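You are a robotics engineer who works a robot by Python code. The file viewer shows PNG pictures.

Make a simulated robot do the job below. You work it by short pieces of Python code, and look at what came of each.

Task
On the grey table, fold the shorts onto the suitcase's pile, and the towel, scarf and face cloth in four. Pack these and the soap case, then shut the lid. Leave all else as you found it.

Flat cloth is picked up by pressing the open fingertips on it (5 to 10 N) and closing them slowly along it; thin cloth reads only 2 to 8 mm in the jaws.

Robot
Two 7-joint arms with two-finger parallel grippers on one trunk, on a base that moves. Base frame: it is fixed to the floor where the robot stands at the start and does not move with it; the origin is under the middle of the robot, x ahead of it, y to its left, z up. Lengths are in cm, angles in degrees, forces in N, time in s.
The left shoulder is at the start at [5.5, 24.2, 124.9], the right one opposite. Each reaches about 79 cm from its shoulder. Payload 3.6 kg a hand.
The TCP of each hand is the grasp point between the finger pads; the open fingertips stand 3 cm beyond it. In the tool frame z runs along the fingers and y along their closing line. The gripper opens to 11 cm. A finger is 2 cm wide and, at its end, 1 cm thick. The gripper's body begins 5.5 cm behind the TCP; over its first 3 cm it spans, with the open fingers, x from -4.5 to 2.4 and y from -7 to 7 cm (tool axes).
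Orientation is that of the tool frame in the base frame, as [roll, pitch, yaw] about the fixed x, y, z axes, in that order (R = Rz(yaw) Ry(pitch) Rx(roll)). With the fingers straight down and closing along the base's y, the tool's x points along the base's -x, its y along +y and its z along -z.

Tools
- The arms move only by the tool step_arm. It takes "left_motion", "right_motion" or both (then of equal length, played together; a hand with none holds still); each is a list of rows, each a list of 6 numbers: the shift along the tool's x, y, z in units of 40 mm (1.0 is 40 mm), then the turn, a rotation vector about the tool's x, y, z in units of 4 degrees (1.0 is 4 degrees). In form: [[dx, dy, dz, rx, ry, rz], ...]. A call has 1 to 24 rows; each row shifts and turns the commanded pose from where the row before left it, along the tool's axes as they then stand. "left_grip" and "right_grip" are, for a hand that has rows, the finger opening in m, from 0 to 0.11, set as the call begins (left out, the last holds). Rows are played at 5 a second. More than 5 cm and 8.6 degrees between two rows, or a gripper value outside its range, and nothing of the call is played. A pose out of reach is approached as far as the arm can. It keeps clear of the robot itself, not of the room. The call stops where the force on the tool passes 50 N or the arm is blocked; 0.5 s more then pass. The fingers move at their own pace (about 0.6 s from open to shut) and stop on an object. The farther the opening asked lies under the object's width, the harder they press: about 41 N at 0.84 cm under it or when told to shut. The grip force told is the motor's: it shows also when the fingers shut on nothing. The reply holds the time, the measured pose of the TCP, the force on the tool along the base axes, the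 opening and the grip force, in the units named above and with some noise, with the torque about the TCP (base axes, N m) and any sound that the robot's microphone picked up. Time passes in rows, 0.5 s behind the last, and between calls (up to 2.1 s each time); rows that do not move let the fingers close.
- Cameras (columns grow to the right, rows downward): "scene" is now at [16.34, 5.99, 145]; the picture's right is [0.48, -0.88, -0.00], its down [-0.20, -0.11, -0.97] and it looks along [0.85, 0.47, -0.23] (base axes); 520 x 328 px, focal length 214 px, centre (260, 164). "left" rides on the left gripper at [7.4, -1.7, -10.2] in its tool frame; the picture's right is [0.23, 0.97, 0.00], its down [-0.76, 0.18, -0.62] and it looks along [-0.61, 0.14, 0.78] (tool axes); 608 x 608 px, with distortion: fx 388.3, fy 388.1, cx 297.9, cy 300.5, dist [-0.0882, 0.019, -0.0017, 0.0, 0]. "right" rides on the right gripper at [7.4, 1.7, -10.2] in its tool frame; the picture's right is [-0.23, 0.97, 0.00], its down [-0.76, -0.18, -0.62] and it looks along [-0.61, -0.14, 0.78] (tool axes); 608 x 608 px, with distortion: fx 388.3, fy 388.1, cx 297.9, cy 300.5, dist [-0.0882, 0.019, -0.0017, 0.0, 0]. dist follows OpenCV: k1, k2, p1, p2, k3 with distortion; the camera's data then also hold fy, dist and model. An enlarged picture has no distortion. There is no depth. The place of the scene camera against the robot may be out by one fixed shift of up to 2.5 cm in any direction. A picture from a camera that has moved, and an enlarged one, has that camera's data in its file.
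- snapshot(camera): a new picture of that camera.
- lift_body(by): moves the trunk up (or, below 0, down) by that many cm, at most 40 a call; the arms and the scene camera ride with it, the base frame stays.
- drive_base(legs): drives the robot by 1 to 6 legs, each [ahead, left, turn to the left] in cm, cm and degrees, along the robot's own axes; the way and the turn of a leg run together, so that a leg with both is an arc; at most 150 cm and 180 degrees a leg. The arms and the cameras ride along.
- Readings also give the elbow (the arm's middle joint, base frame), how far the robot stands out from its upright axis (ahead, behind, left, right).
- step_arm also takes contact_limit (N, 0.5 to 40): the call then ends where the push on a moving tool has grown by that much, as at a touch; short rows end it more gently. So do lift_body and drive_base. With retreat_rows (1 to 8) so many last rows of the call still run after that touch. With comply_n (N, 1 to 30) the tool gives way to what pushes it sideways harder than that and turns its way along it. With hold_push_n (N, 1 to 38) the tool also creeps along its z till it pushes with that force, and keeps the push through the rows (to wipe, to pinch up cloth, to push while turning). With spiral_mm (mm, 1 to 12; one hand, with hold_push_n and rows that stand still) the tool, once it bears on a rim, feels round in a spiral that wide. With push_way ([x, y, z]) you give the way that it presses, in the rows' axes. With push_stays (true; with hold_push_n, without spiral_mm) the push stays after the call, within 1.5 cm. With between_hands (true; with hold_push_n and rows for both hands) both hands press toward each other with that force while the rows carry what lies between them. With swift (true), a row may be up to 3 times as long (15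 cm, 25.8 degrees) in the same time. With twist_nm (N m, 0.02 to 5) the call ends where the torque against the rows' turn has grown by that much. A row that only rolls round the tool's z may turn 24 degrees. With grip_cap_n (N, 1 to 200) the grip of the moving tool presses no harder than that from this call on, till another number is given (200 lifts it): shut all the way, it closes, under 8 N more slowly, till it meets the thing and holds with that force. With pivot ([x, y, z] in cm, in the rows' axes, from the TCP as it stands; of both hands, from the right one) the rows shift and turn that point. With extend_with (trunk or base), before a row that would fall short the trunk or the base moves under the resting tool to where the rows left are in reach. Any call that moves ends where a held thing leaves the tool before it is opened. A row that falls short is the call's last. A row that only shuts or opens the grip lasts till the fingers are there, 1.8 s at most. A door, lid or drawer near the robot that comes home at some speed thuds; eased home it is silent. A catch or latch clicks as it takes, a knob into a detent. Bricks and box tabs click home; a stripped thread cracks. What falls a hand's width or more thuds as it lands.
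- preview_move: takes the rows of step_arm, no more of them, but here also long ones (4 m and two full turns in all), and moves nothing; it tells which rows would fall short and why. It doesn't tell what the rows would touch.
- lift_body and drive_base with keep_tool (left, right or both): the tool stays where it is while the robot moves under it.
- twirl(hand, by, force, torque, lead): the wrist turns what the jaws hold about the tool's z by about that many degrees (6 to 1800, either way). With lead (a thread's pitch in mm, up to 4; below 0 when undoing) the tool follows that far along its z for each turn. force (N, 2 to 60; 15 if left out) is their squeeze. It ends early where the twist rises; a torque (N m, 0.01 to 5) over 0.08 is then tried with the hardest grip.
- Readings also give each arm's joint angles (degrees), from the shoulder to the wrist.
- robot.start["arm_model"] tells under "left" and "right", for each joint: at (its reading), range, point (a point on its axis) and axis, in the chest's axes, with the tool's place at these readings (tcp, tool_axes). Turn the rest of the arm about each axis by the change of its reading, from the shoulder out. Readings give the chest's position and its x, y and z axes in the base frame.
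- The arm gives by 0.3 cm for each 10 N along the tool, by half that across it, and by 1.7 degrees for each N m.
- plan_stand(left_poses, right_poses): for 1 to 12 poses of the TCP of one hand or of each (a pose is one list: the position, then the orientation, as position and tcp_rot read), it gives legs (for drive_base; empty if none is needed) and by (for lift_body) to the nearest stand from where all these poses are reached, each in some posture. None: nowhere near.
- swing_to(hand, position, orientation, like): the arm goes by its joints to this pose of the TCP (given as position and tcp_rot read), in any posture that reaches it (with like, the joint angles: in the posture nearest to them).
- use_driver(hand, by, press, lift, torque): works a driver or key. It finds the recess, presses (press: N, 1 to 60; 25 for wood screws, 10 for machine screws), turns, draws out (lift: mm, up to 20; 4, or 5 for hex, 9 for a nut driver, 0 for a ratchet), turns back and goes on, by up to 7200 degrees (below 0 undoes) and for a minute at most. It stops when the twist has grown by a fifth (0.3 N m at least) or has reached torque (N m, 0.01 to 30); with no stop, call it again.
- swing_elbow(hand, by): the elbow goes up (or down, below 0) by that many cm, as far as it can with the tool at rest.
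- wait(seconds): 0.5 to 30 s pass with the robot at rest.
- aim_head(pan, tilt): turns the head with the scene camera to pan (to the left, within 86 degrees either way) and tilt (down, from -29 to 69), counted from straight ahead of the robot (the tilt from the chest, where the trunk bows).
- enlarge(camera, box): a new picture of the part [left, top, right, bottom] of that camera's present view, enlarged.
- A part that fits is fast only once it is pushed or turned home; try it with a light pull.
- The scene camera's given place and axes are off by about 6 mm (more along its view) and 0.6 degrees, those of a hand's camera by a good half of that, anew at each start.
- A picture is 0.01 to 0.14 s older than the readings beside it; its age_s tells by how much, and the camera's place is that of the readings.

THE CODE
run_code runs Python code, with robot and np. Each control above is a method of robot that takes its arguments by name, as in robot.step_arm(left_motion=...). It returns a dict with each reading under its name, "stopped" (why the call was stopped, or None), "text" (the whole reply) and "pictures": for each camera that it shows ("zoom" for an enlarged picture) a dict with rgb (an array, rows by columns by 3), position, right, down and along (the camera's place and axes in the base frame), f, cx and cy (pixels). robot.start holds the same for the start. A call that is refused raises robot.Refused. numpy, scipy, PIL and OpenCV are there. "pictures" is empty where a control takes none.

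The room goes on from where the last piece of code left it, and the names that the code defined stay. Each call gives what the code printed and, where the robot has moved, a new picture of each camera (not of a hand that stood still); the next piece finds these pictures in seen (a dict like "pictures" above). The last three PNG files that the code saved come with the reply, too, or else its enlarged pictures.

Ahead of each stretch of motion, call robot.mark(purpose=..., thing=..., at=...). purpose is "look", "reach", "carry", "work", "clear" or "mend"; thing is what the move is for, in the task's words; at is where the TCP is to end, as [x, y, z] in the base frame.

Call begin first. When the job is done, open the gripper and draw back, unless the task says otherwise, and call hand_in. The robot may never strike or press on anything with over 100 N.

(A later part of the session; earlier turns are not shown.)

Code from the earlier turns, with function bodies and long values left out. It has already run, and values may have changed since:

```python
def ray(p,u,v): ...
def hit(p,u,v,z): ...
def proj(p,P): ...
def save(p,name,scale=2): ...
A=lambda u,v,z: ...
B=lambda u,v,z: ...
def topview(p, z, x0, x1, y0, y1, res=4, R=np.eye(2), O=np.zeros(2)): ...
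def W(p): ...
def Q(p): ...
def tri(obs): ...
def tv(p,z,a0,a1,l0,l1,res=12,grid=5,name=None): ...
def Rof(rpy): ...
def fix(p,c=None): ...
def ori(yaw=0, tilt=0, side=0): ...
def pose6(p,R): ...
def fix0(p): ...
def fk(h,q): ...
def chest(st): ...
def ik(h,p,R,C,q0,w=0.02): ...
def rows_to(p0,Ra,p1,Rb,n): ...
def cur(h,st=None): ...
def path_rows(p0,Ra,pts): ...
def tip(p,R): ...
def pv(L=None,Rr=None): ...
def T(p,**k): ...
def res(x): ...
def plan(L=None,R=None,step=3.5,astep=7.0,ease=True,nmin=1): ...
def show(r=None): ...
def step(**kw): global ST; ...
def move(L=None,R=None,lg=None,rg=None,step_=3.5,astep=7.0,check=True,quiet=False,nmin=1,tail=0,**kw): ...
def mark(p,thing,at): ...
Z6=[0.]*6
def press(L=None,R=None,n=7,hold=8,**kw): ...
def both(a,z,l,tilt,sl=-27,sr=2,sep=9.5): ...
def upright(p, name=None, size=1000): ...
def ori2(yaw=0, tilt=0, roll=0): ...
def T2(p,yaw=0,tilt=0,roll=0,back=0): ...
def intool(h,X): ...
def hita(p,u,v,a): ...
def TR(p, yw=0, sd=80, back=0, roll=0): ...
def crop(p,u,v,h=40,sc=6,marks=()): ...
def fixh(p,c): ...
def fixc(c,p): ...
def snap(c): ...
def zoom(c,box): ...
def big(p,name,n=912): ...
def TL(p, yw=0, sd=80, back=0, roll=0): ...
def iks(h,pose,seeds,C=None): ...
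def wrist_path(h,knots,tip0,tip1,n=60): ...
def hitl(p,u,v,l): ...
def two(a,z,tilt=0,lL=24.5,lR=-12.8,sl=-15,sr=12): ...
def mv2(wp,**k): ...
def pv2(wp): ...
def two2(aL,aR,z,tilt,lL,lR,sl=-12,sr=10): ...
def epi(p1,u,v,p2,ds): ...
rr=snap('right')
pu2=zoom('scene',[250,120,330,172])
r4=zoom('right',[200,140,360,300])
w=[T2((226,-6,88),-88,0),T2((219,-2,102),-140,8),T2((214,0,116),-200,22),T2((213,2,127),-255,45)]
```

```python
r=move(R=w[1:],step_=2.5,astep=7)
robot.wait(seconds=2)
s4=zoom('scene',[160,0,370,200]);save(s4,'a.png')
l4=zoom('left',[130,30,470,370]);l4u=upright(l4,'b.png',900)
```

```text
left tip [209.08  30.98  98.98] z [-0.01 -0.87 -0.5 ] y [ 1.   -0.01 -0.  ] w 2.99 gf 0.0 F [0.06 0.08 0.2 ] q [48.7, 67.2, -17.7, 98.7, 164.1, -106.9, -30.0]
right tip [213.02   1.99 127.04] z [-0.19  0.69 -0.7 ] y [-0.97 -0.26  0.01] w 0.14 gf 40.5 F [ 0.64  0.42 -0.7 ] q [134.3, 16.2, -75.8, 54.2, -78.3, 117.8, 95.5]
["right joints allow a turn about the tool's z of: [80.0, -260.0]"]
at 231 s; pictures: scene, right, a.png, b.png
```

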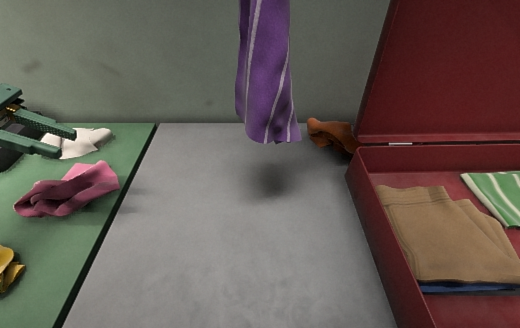

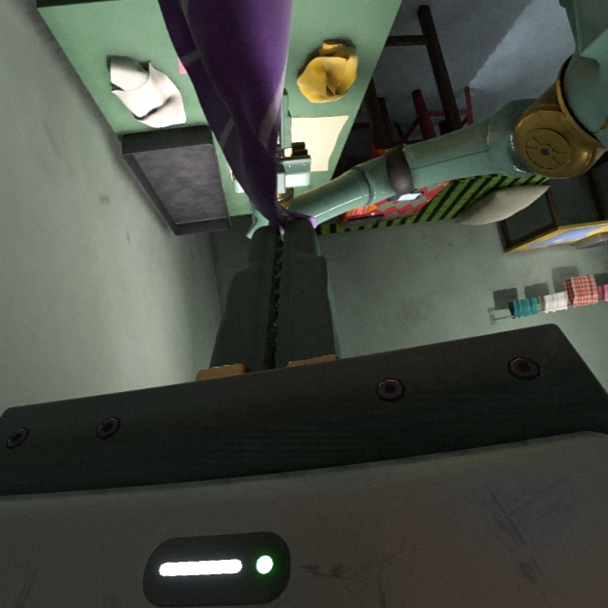

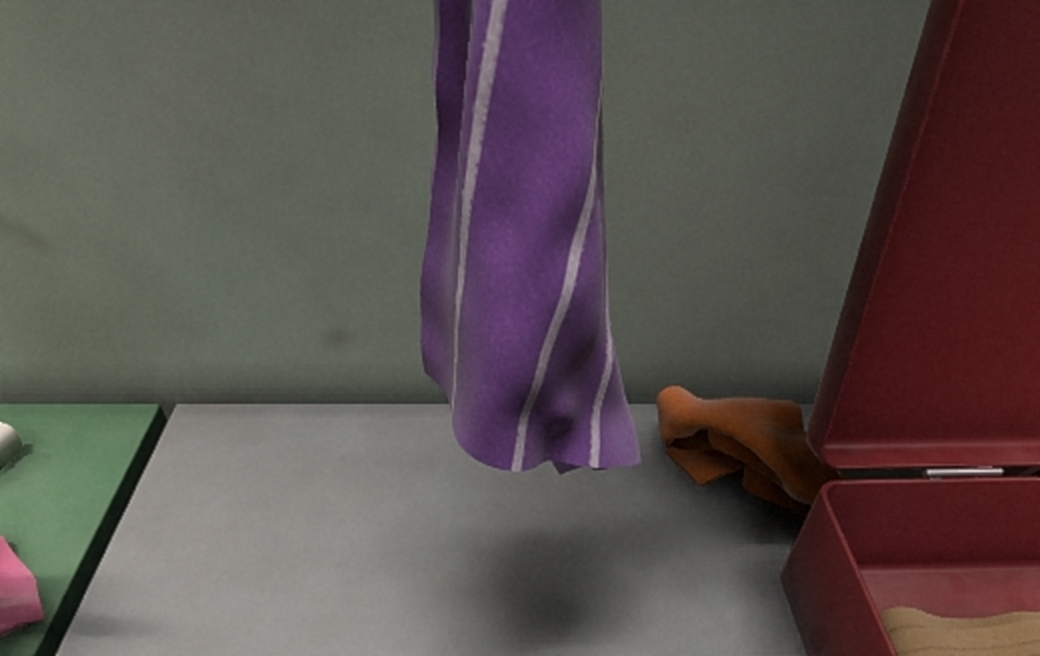

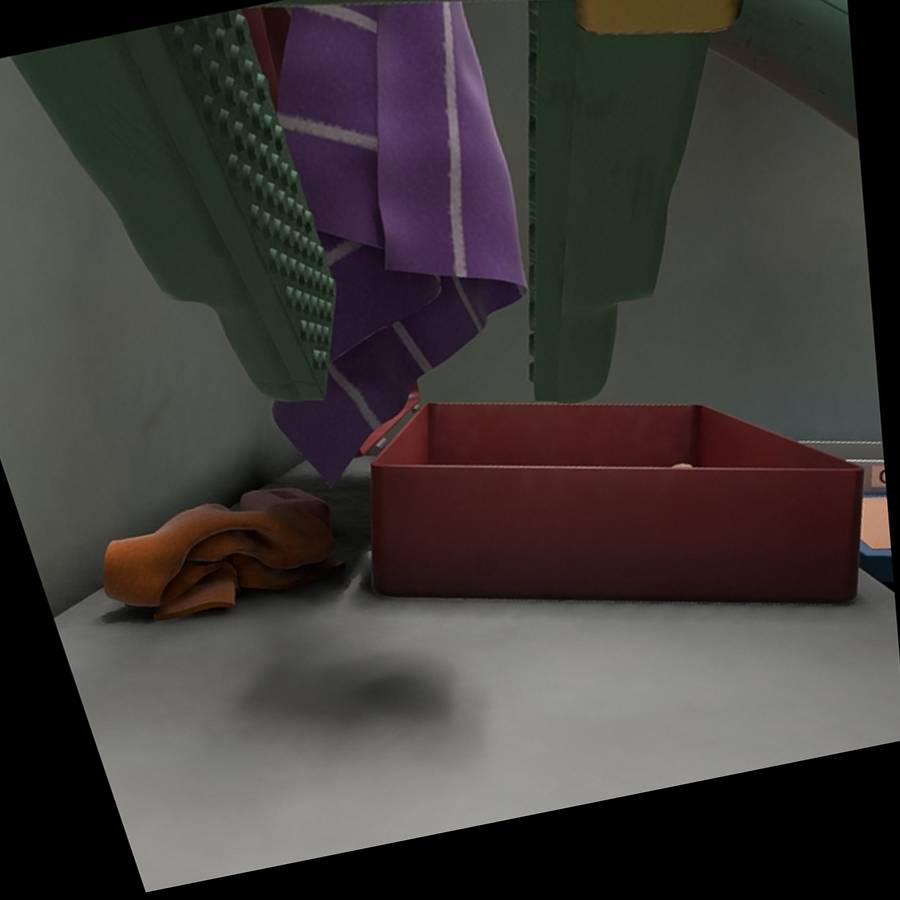

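```python
mark('look','scarf',cur('right')[0])
r=robot.aim_head(pan=0,tilt=24);ST=dict(r)
s4=zoom('scene',[200,0,330,130]);save(s4,'a.png')
r4=zoom('right',[200,140,360,300]);big(r4,'b.png',700)
s5=zoom('scene',[130,100,390,270]);save(s5,'c.png')
```

```text
at 233 s; pictures: scene, a.png, b.png, c.png
```

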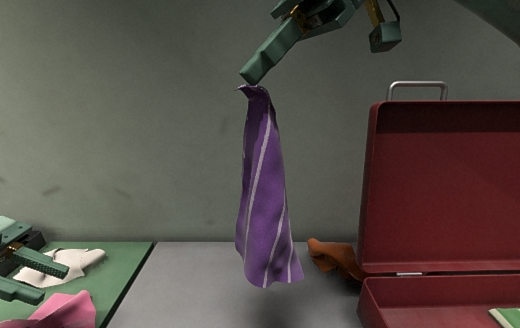

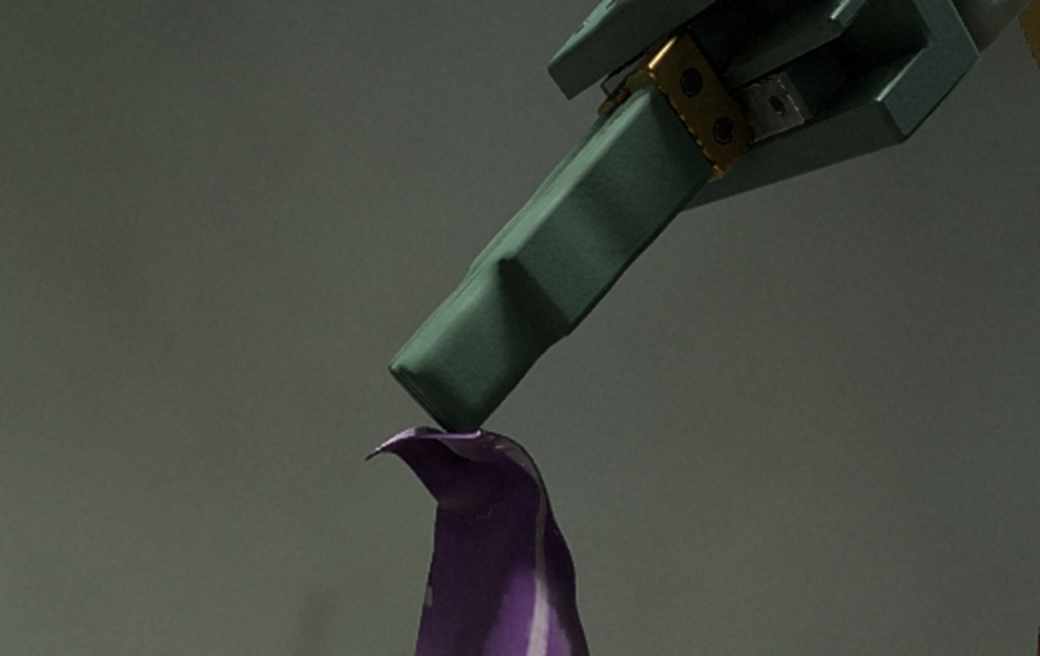

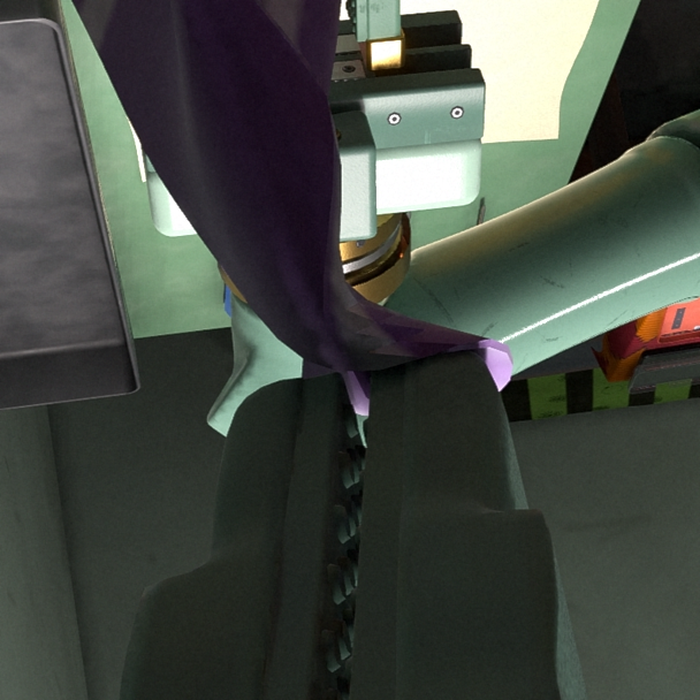

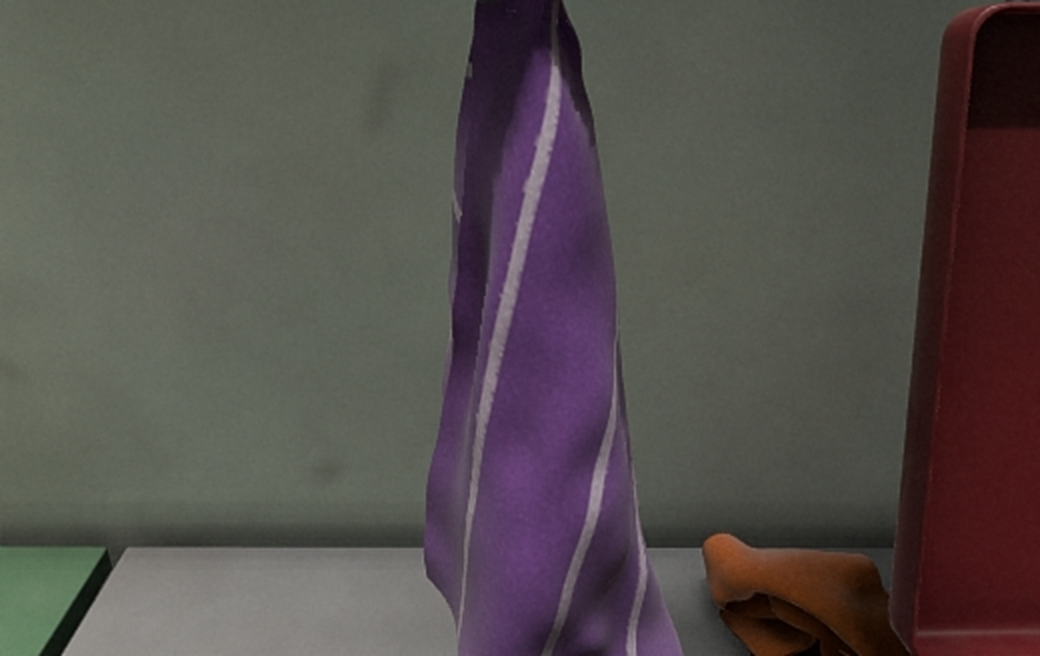

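```python
s5=zoom('scene',[215,215,325,295]);save(s5,'a.png')
l4=zoom('left',[220,140,380,300]);l4u=upright(l4,'b.png',900)
```

```text
at 233 s; pictures: a.png, b.png
```

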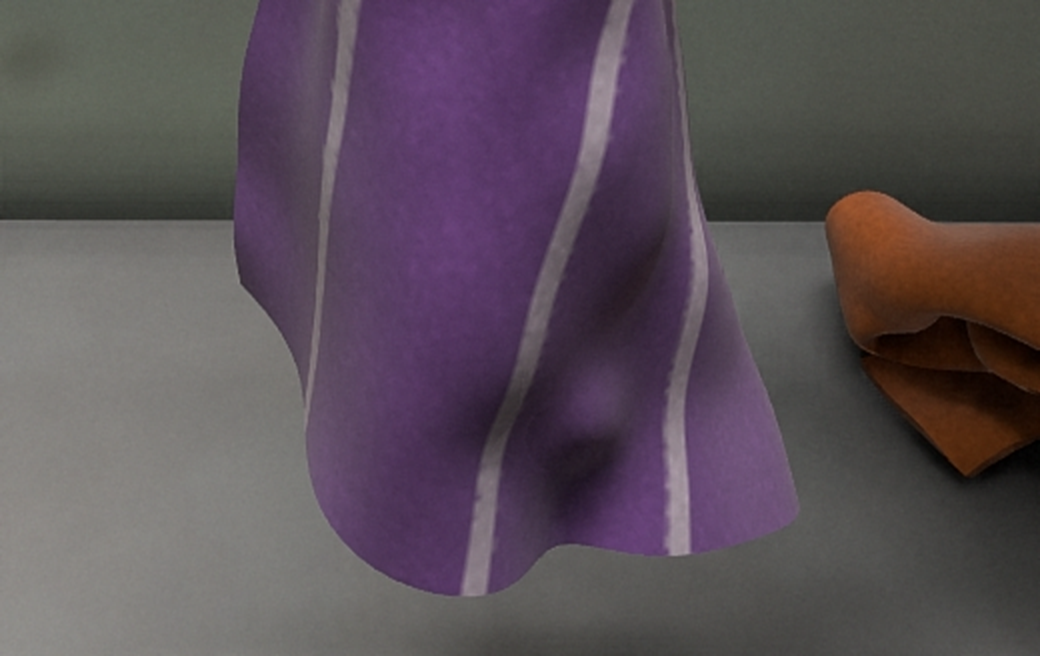

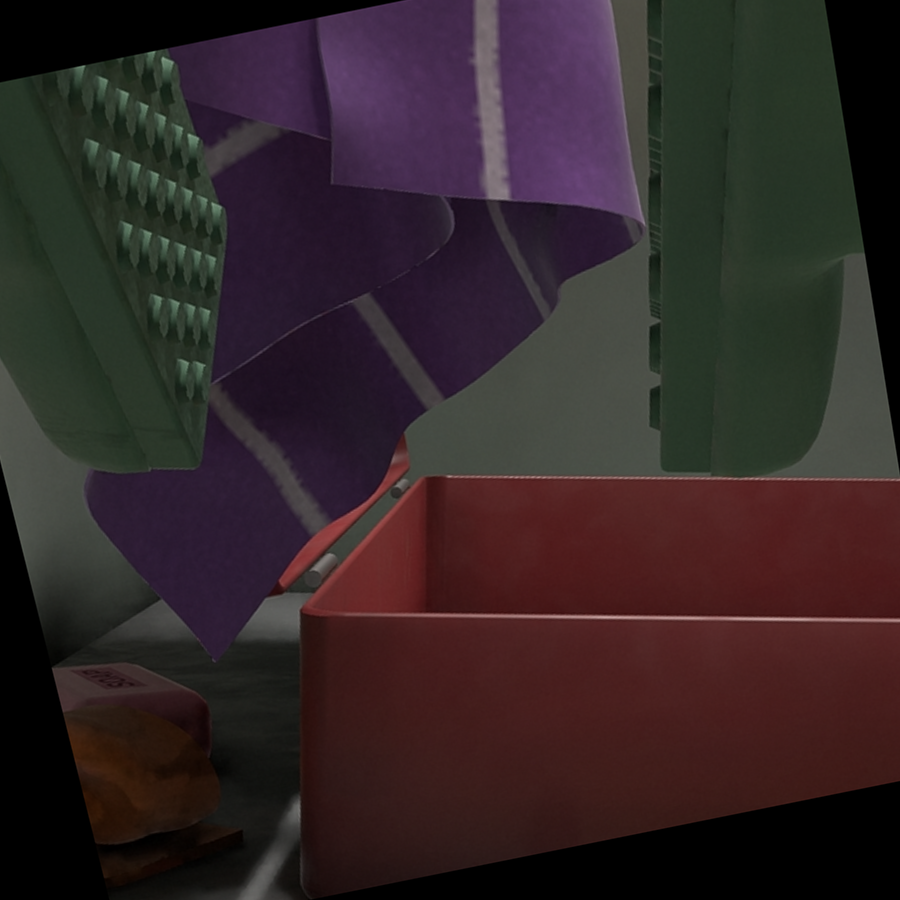

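```python
X,e=tri([(s5,120,142),(l4u,331,183)]);print(Q(X),e)
X,e=tri([(s5,305/2,425/2),(l4u,497,199)]);print(Q(X),e)
w=[T2((210,-1,124),-205,33),T2((208,-3,122),-165,24)]
mark('work','scarf',w[-1][0])
r=move(R=w,L=[T((208,27,97),yaw=-90,side=-68),T((207,20,95.5),yaw=-90,side=-76)],step_=2.5,astep=6)
robot.wait(seconds=2)
s5=zoom('scene',[190,200,380,320]);save(s5,'a.png')
l4=zoom('left',[150,30,450,330]);l4u=upright(l4,'b.png',900)
```

```text
[213.86   4.42 101.18] [0.25, 0.25]
[210.74   2.91 100.94] [0.24, 0.24]
NOT MOVED: right hand would fall short: row 7, 8, 9, 10, 11, 12, 13, 14, 15, 16 (row 7: joint 6 at its end (1 is at the shoulder); short by 0.2 cm and 4.0 degrees; the last pose is in reach with the trunk moved by 5.0 cm; with extend_with the robot looks for a place from which the rows are in reach)
at 235 s; pictures: scene, a.png, b.png
```

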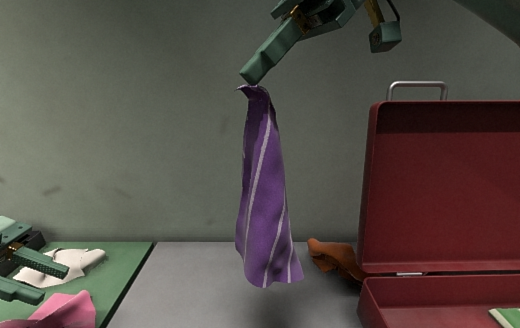

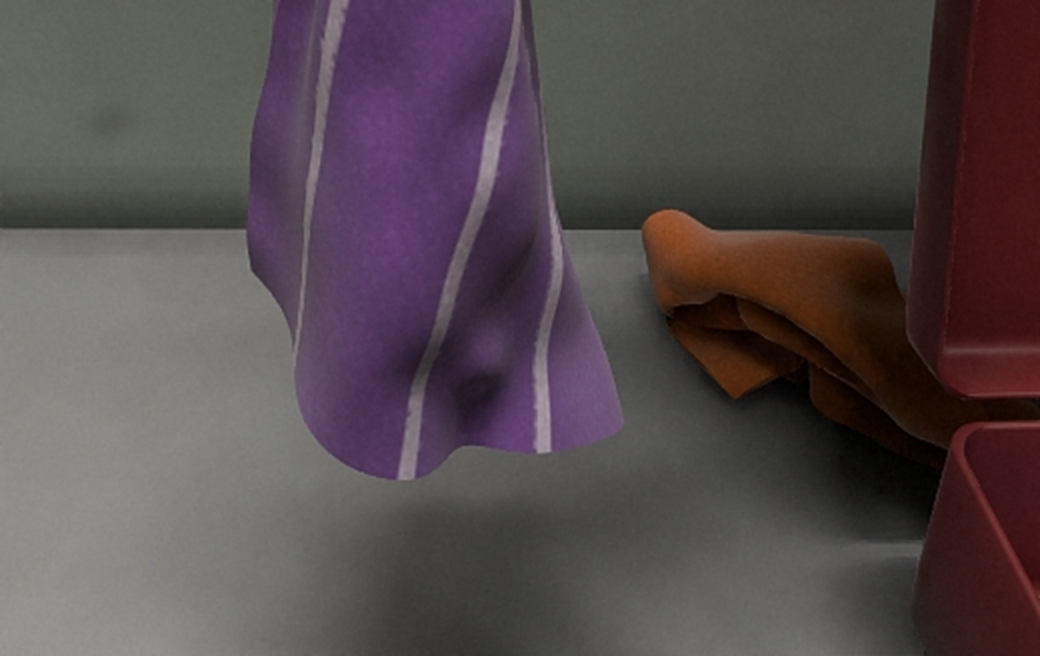

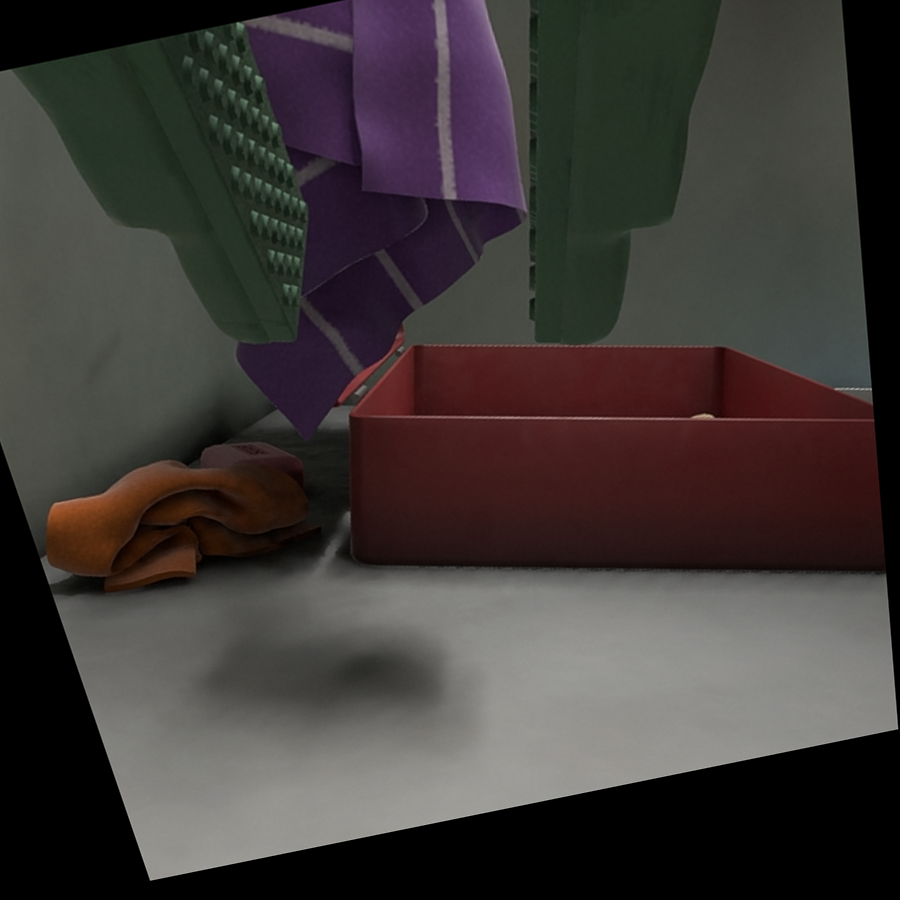

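```python
L=[T((209,27,97.5),yaw=-90,side=-68),T((209,20,96),yaw=-90,side=-76)]
for tl,sd in((-12,15),(-8,15),(-4,15),(0,15)):
    w=[T2((211,0,124),-210,25),T((210,-2,122),yaw=-165,tilt=tl,side=sd)]
    t=pv(L,w);print(tl,t[:200])
    if 'every row' in t:break
mark('work','scarf',w[-1][0])
if move(R=w,L=L,step_=2.5,astep=6): robot.wait(seconds=2)
s5=zoom('scene',[190,200,380,320]);save(s5,'a.png')
l4=zoom('left',[150,30,450,330]);l4u=upright(l4,'b.png',900)
```

```text
-12 right hand would fall short: row 1, 2 (row 1: joint 6 at its end (1 is at the shoulder); short by 0.7 cm and 14.0 degrees; another posture of the arm reaches the last pose; with extend_with the robot 
-8 right hand would fall short: row 1, 2 (row 1: joint 6 at its end (1 is at the shoulder); short by 0.7 cm and 14.0 degrees; another posture of the arm reaches the last pose; with extend_with the robot 
-4 right hand would fall short: row 1, 2 (row 1: joint 6 at its end (1 is at the shoulder); short by 0.7 cm and 14.0 degrees; another posture of the arm reaches the last pose; with extend_with the robot 
0 right hand would fall short: row 1, 2 (row 1: joint 6 at its end (1 is at the shoulder); short by 0.7 cm and 14.0 degrees; another posture of the arm reaches the last pose; with extend_with the robot 
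NOT MOVED: right hand would fall short: row 8 (row 8: joint 6 at its end (1 is at the shoulder); short by 0.3 cm and 6.0 degrees; another posture of the arm reaches the last pose; with extend_with the robot looks for a place from which the rows are in reach)
at 235 s; pictures: scene, a.png, b.png
```

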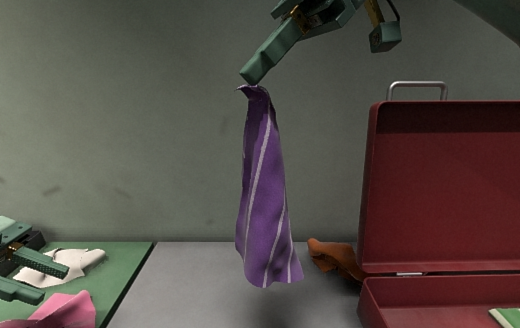

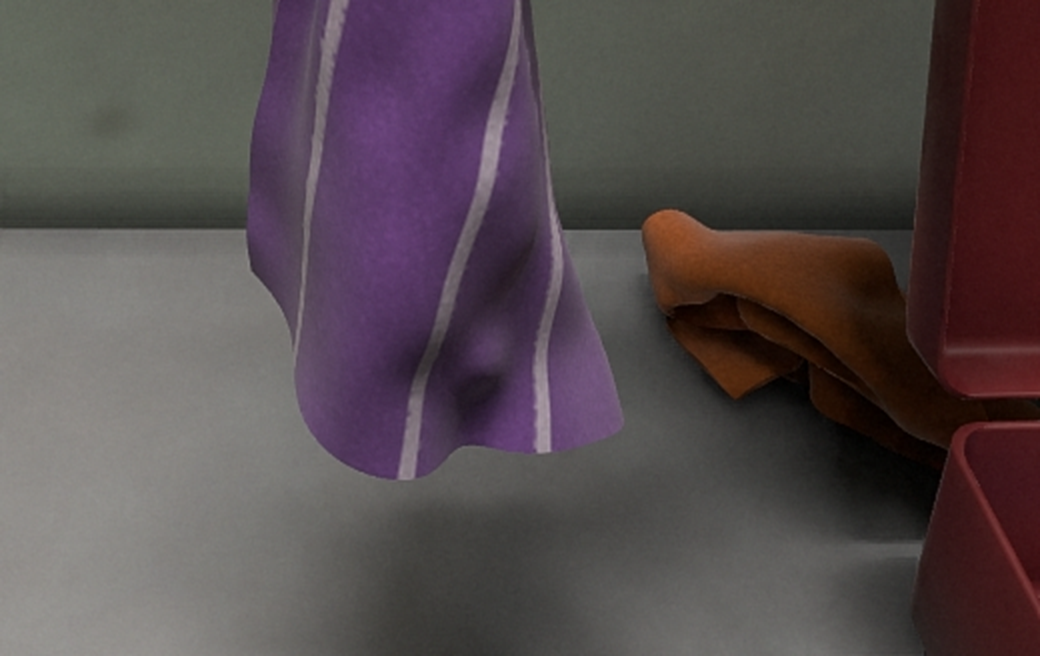

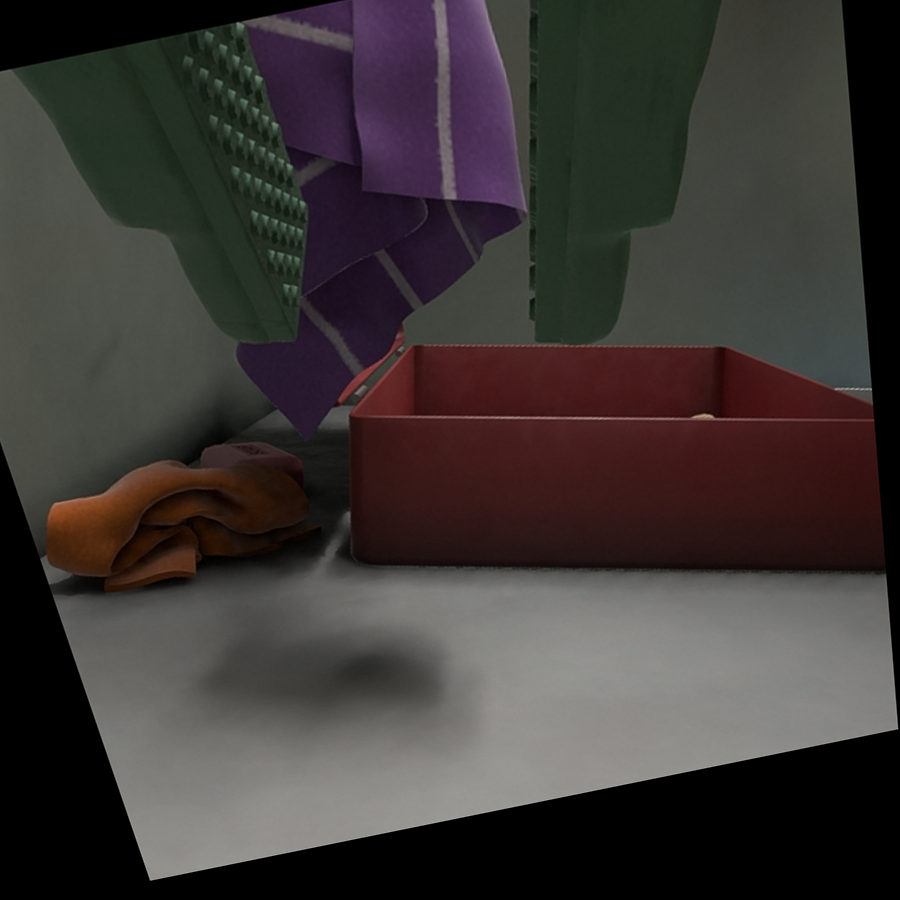

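```python
L=[T((209,20,96),yaw=-90,side=-76)]
for tl,sd in((-5,15),(0,15),(5,15),(10,15)):
    w=[T((210,-2,122),yaw=-165,tilt=tl,side=sd)]
    rows=plan(L,w,2.5,6);t=robot.preview_move(left_motion=rows['left'],right_motion=rows['right'])['text'];print(tl,t[:200])
    if 'every row' in t:break
mark('work','scarf',w[-1][0])
if 'every row' in t and move(R=w,L=L,step_=2.5,astep=6): robot.wait(seconds=2)
s5=zoom('scene',[190,200,380,320]);save(s5,'a.png')
l4=zoom('left',[150,30,450,330]);l4u=upright(l4,'b.png',900)
```

```text
-5 every row is in reach
left tip [208.99  20.04  95.99] z [-0.   -0.97 -0.24] y [ 1.  0. -0.] w 2.99 gf 0.0 F [-0.22  0.03  0.1 ] q [37.1, 52.4, -15.0, 107.8, 151.8, -86.8, -37.0]
right tip [210.07  -2.04 122.02] z [-0.08  0.26 -0.96] y [ 0.26 -0.93 -0.27] w 0.14 gf 40.8 F [ 0.27  0.78 -0.4 ] q [144.4, 15.8, -89.6, 65.3, -93.3, 132.6, -2.7]
["left joints allow a turn about the tool's z of: [190.0, -230.0]", "right joints allow a turn about the tool's z of: [190.0, -170.0]"]
at 241 s; pictures: scene, right, left, a.png, b.png
```

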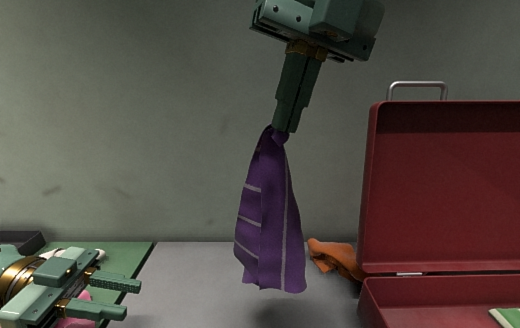

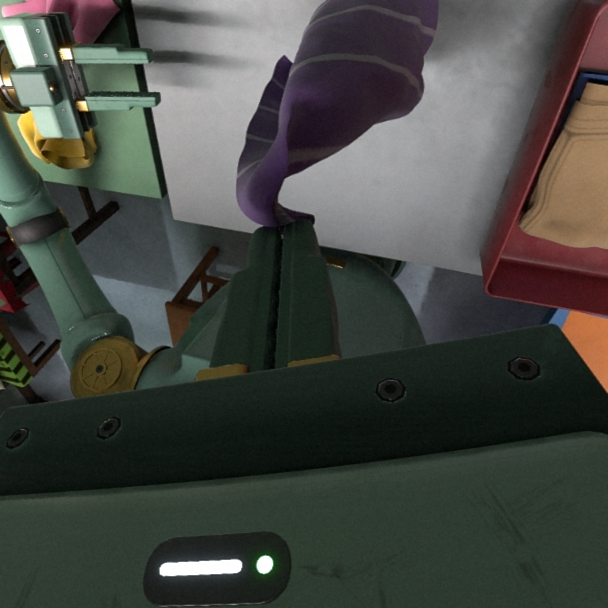

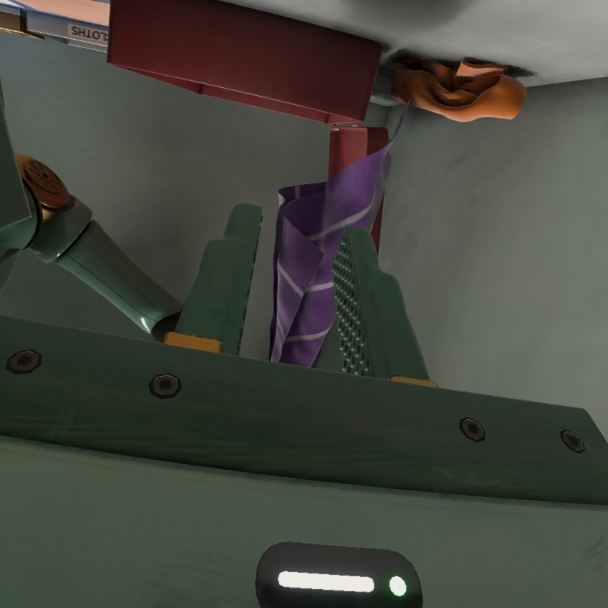

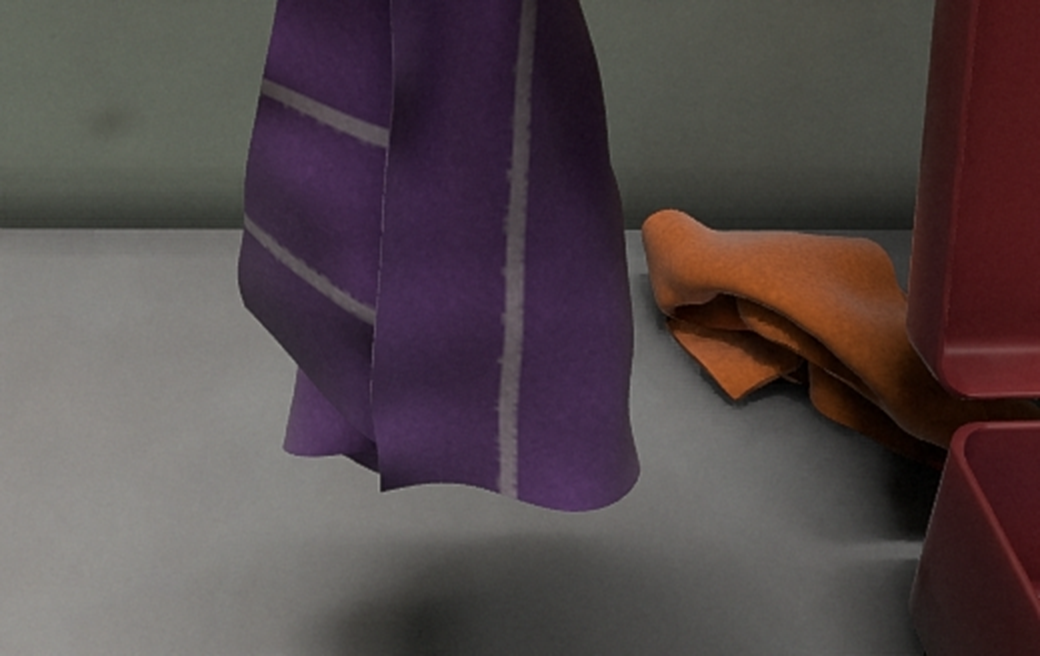

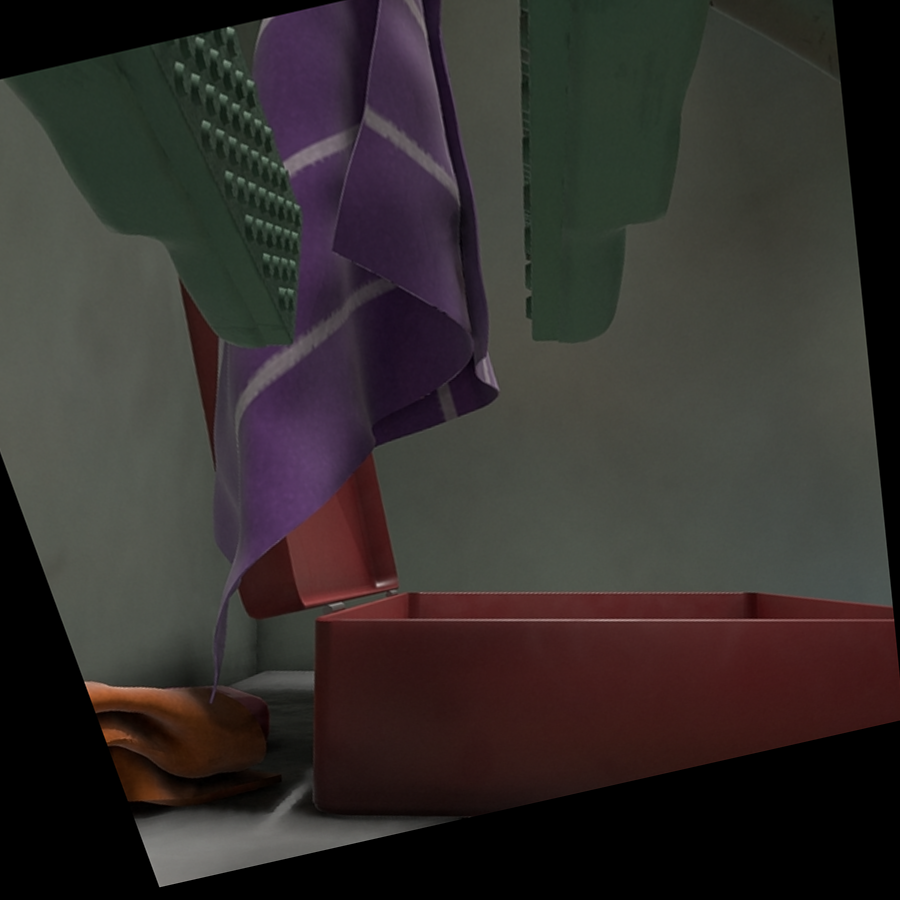

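```python
for a,b in epi(l4u,332,251,s5,np.arange(29,37,1.0)):print(a*2,b)
print()
for a,b in epi(l4u,362,118,s5,np.arange(29,37,1.0)):print(a*2,b)
print()
for a,b in epi(l4u,459,205,s5,np.arange(31,41,1.0)):print(a*2,b)
print()
for a,b in epi(l4u,466,330,s5,np.arange(31,43,1.0)):print(a*2,b)
```

```text
[160.28 324.66] [212.7    6.98  99.97]
[193.09 312.56] [212.89   6.04 100.25]
[225.78 300.51] [213.07   5.09 100.52]
[258.35 288.49] [213.26   4.15 100.79]
[290.8  276.53] [213.44   3.2  101.06]
[323.14 264.6 ] [213.63   2.26 101.33]
[355.36 252.72] [213.81   1.31 101.6 ]
[387.47 240.88] [214.     0.37 101.87]

[111.52 266.43] [211.79   7.91 103.1 ]
[144.82 251.5 ] [211.95   6.99 103.47]
[178.14 236.56] [212.1    6.08 103.85]
[211.48 221.61] [212.26   5.17 104.23]
[244.84 206.65] [212.41   4.26 104.61]
[278.22 191.68] [212.56   3.34 104.99]
[311.63 176.7 ] [212.72   2.43 105.37]
[345.05 161.71] [212.87   1.52 105.75]

[210.16 370.13] [209.58   4.99 101.75]
[246.28 358.99] [209.66   4.05 102.06]
[282.53 347.82] [209.73   3.1  102.37]
[318.92 336.6 ] [209.8    2.15 102.68]
[355.46 325.33] [209.88   1.2  102.99]
[392.13 314.03] [209.95   0.26 103.3 ]
[428.94 302.68] [210.02  -0.69 103.61]
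[465.89 291.29] [210.09  -1.64 103.92]
[502.99 279.85] [210.17  -2.59 104.23]
[540.22 268.37] [210.24  -3.54 104.54]

[249.99 462.51] [209.46   4.1   98.46]
[286.03 454.84] [209.53   3.13  98.66]
[322.11 447.16] [209.6    2.15  98.87]
[358.23 439.48] [209.67   1.17  99.07]
[394.4  431.78] [209.74   0.2   99.28]
[430.61 424.08] [209.8   -0.78  99.48]
[466.87 416.37] [209.87  -1.76  99.69]
[503.18 408.64] [209.94  -2.73  99.89]
[539.52 400.91] [210.01  -3.71 100.09]
[575.92 393.17] [210.08  -4.68 100.3 ]
[612.36 385.42] [210.15  -5.66 100.5 ]
[648.84 377.65] [210.22  -6.64 100.71]
at 241 s; pictures: none, as the robot has not moved
```

```python
N2=np.array([213.15,4.6,100.65])
for yw_ in(-112,-105,-98,-92):
    Rg=ori2(yw_,78);tp=N2+2.0*Rg[:,2]-0.5*Rg[:,1]+np.array([0,0,0.8])
    w=[T2(tp,yw_,78,back=6),T2(tp,yw_,78)]
    t=pv(w);print(yw_,t[:200])
    if 'every row' in t:break
mark('reach','scarf',w[-1][0])
move(L=w,lg=3.4,step_=2.2)
l5=zoom('left',[190,110,410,330]);l5u=upright(l5,'b.png',800)
s6=zoom('scene',[190,215,300,295]);save(s6,'a.png')
```

```text
-112 every row is in reach
left tip [211.9    2.9  101.12] z [-0.36 -0.91 -0.2 ] y [ 0.93 -0.37  0.  ] w 3.4 gf 0.2 F [-0.14 -0.03  0.  ] q [67.3, 23.4, -37.5, 87.2, 152.4, -98.7, -29.4]
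right tip [210.08  -2.04 122.02] z [-0.08  0.26 -0.96] y [ 0.26 -0.93 -0.27] w 0.14 gf 41.1 F [ 0.19  0.83 -0.3 ] q [144.4, 15.8, -89.6, 65.3, -93.3, 132.6, -2.7]
["left joints allow a turn about the tool's z of: [190.0, -210.0]"]
at 244 s; pictures: scene, left, b.png, a.png
```

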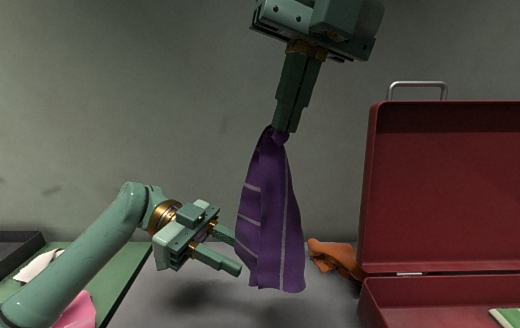

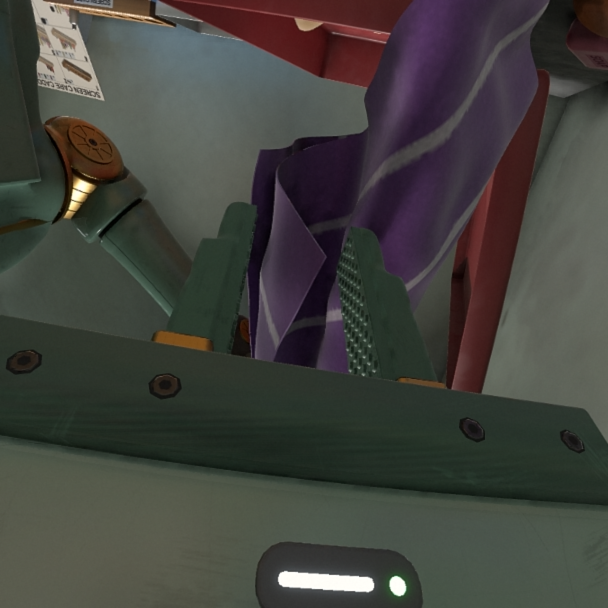

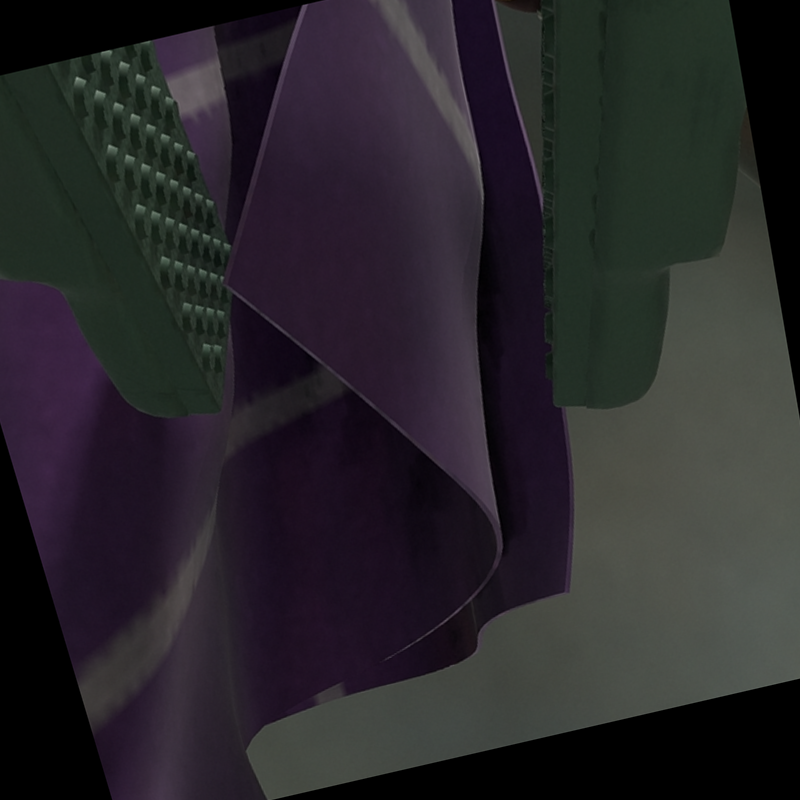

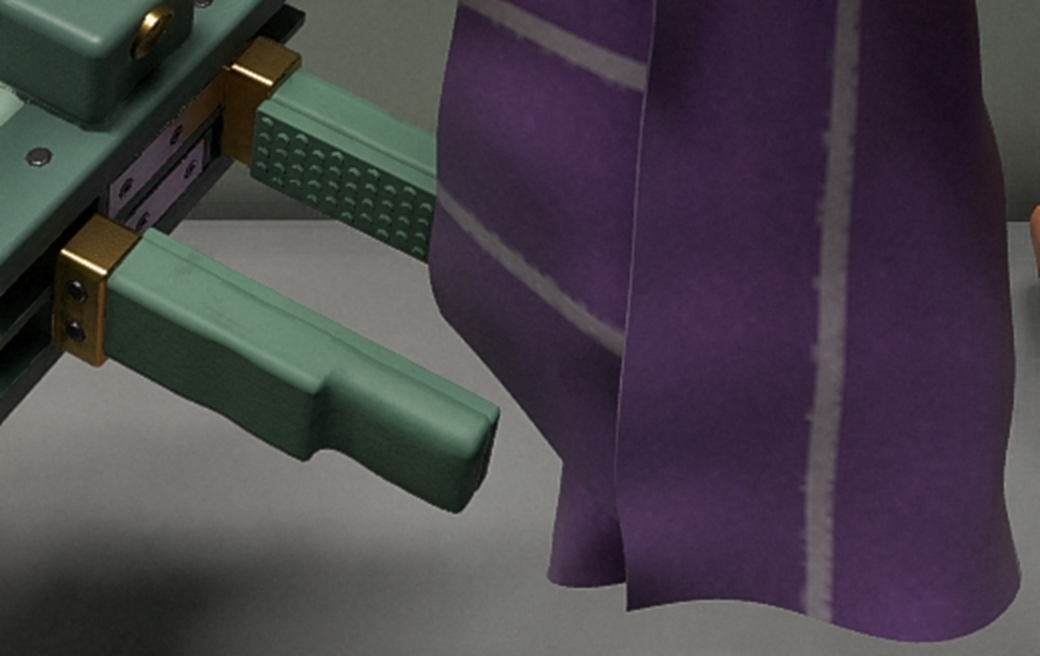

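```python
X,e=tri([(l5u,226,285),(s6,440/2,312/2)]);d=intool('left',Q(X));print(d,e)
X2,e=tri([(l5u,226,285),(l4u,332,251)]);print(intool('left',Q(X2)),e)
if d[2]<1.8 and -0.3<d[0]<1.5:
    mark('work','scarf',cur('left')[0])
    step(left_motion=[Z6]*2,left_grip=0,grip_cap_n=40);show()
    l6=upright(zoom('left',[190,110,410,330]),'b.png',800)
```

```text
[0.99 1.13 0.95] [0.26, 0.26]
[-0.24  1.81  2.81] [0.1, 0.1]
left tip [211.96   2.92 101.14] z [-0.37 -0.91 -0.2 ] y [ 0.93 -0.37  0.  ] w 0.17 gf 40.8 F [-0.33 -0.14  0.  ] q [67.4, 23.4, -37.5, 86.9, 152.5, -98.8, -29.3]
right tip [210.09  -2.05 122.02] z [-0.08  0.26 -0.96] y [ 0.26 -0.93 -0.27] w 0.14 gf 41.2 F [ 0.33  0.86 -0.3 ] q [144.4, 15.8, -89.6, 65.3, -93.3, 132.6, -2.7]
["left joints allow a turn about the tool's z of: [190.0, -210.0]"]
at 245 s; pictures: scene, left, b.png
```

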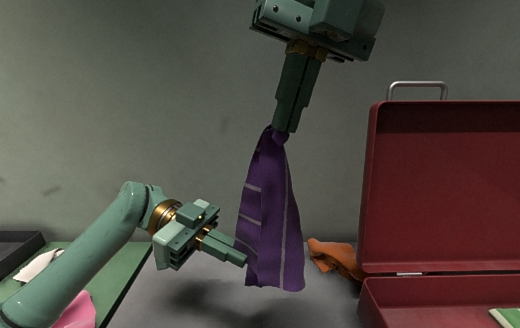

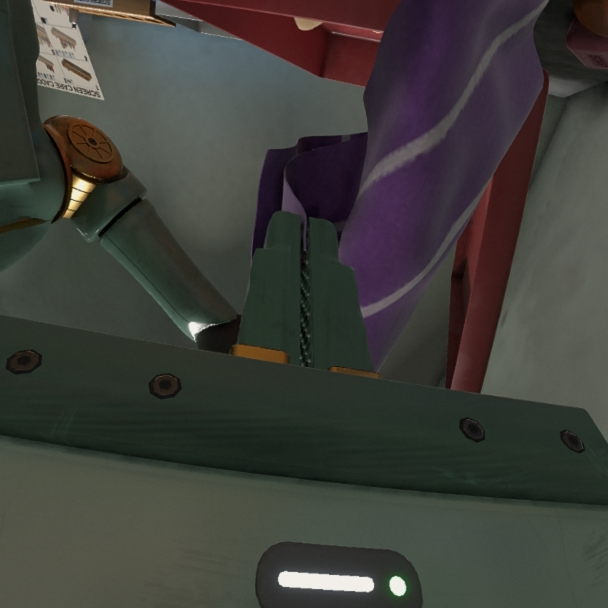

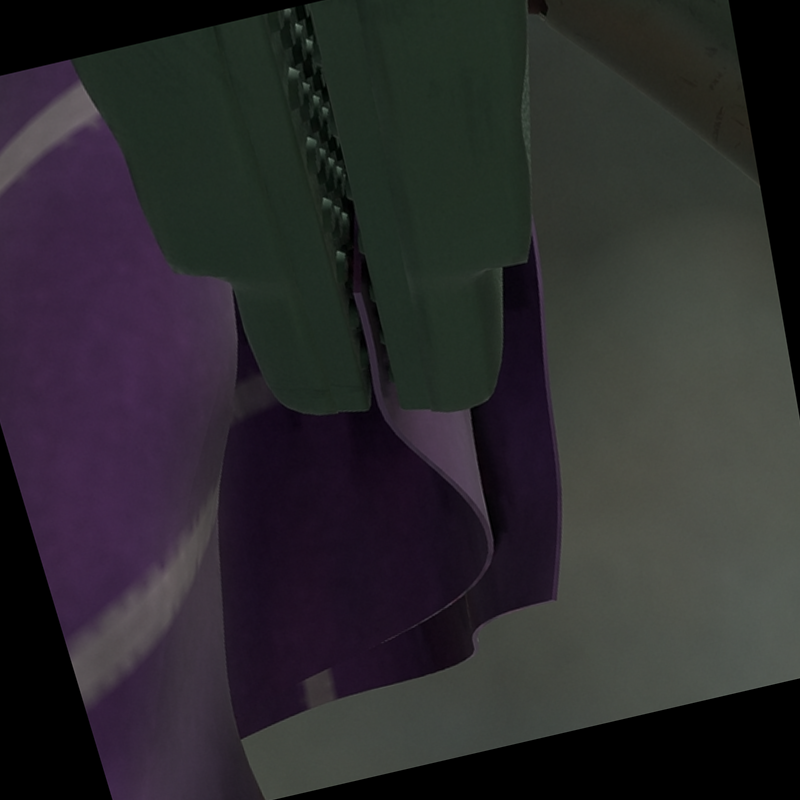

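```python
L=[T2((213,9,105),-102,60),T((214,16,113),yaw=-90,side=-25)]
Rr=[T((212,-4,119),yaw=-150,side=14),T((214,-5,113),yaw=-120,side=12,tilt=5)]
mark('work','scarf',L[-1][0])
move(L=L,R=Rr,step_=2.2,astep=6);robot.wait(seconds=1)
s6=zoom('scene',[110,140,370,310]);save(s6,'a.png')
```

```text
left tip [214.    15.99 113.  ] z [ 0.01 -0.42 -0.91] y [1.   0.   0.01] w 0.17 gf 40.8 F [-0.11 -0.17  0.2 ] q [116.5, 37.3, -63.9, 87.5, 160.0, -128.2, 17.1]
right tip [213.92  -4.92 113.03] z [ 0.08  0.2  -0.98] y [ 0.86 -0.5  -0.03] w 0.14 gf 40.8 F [ 0.44  1.03 -0.3 ] q [136.1, 25.3, -89.7, 84.6, -98.4, 114.4, -33.6]
["left joints allow a turn about the tool's z of: [200.0, -170.0]", "right joints allow a turn about the tool's z of: [210.0, -130.0]"]
at 251 s; pictures: scene, right, left, a.png
```

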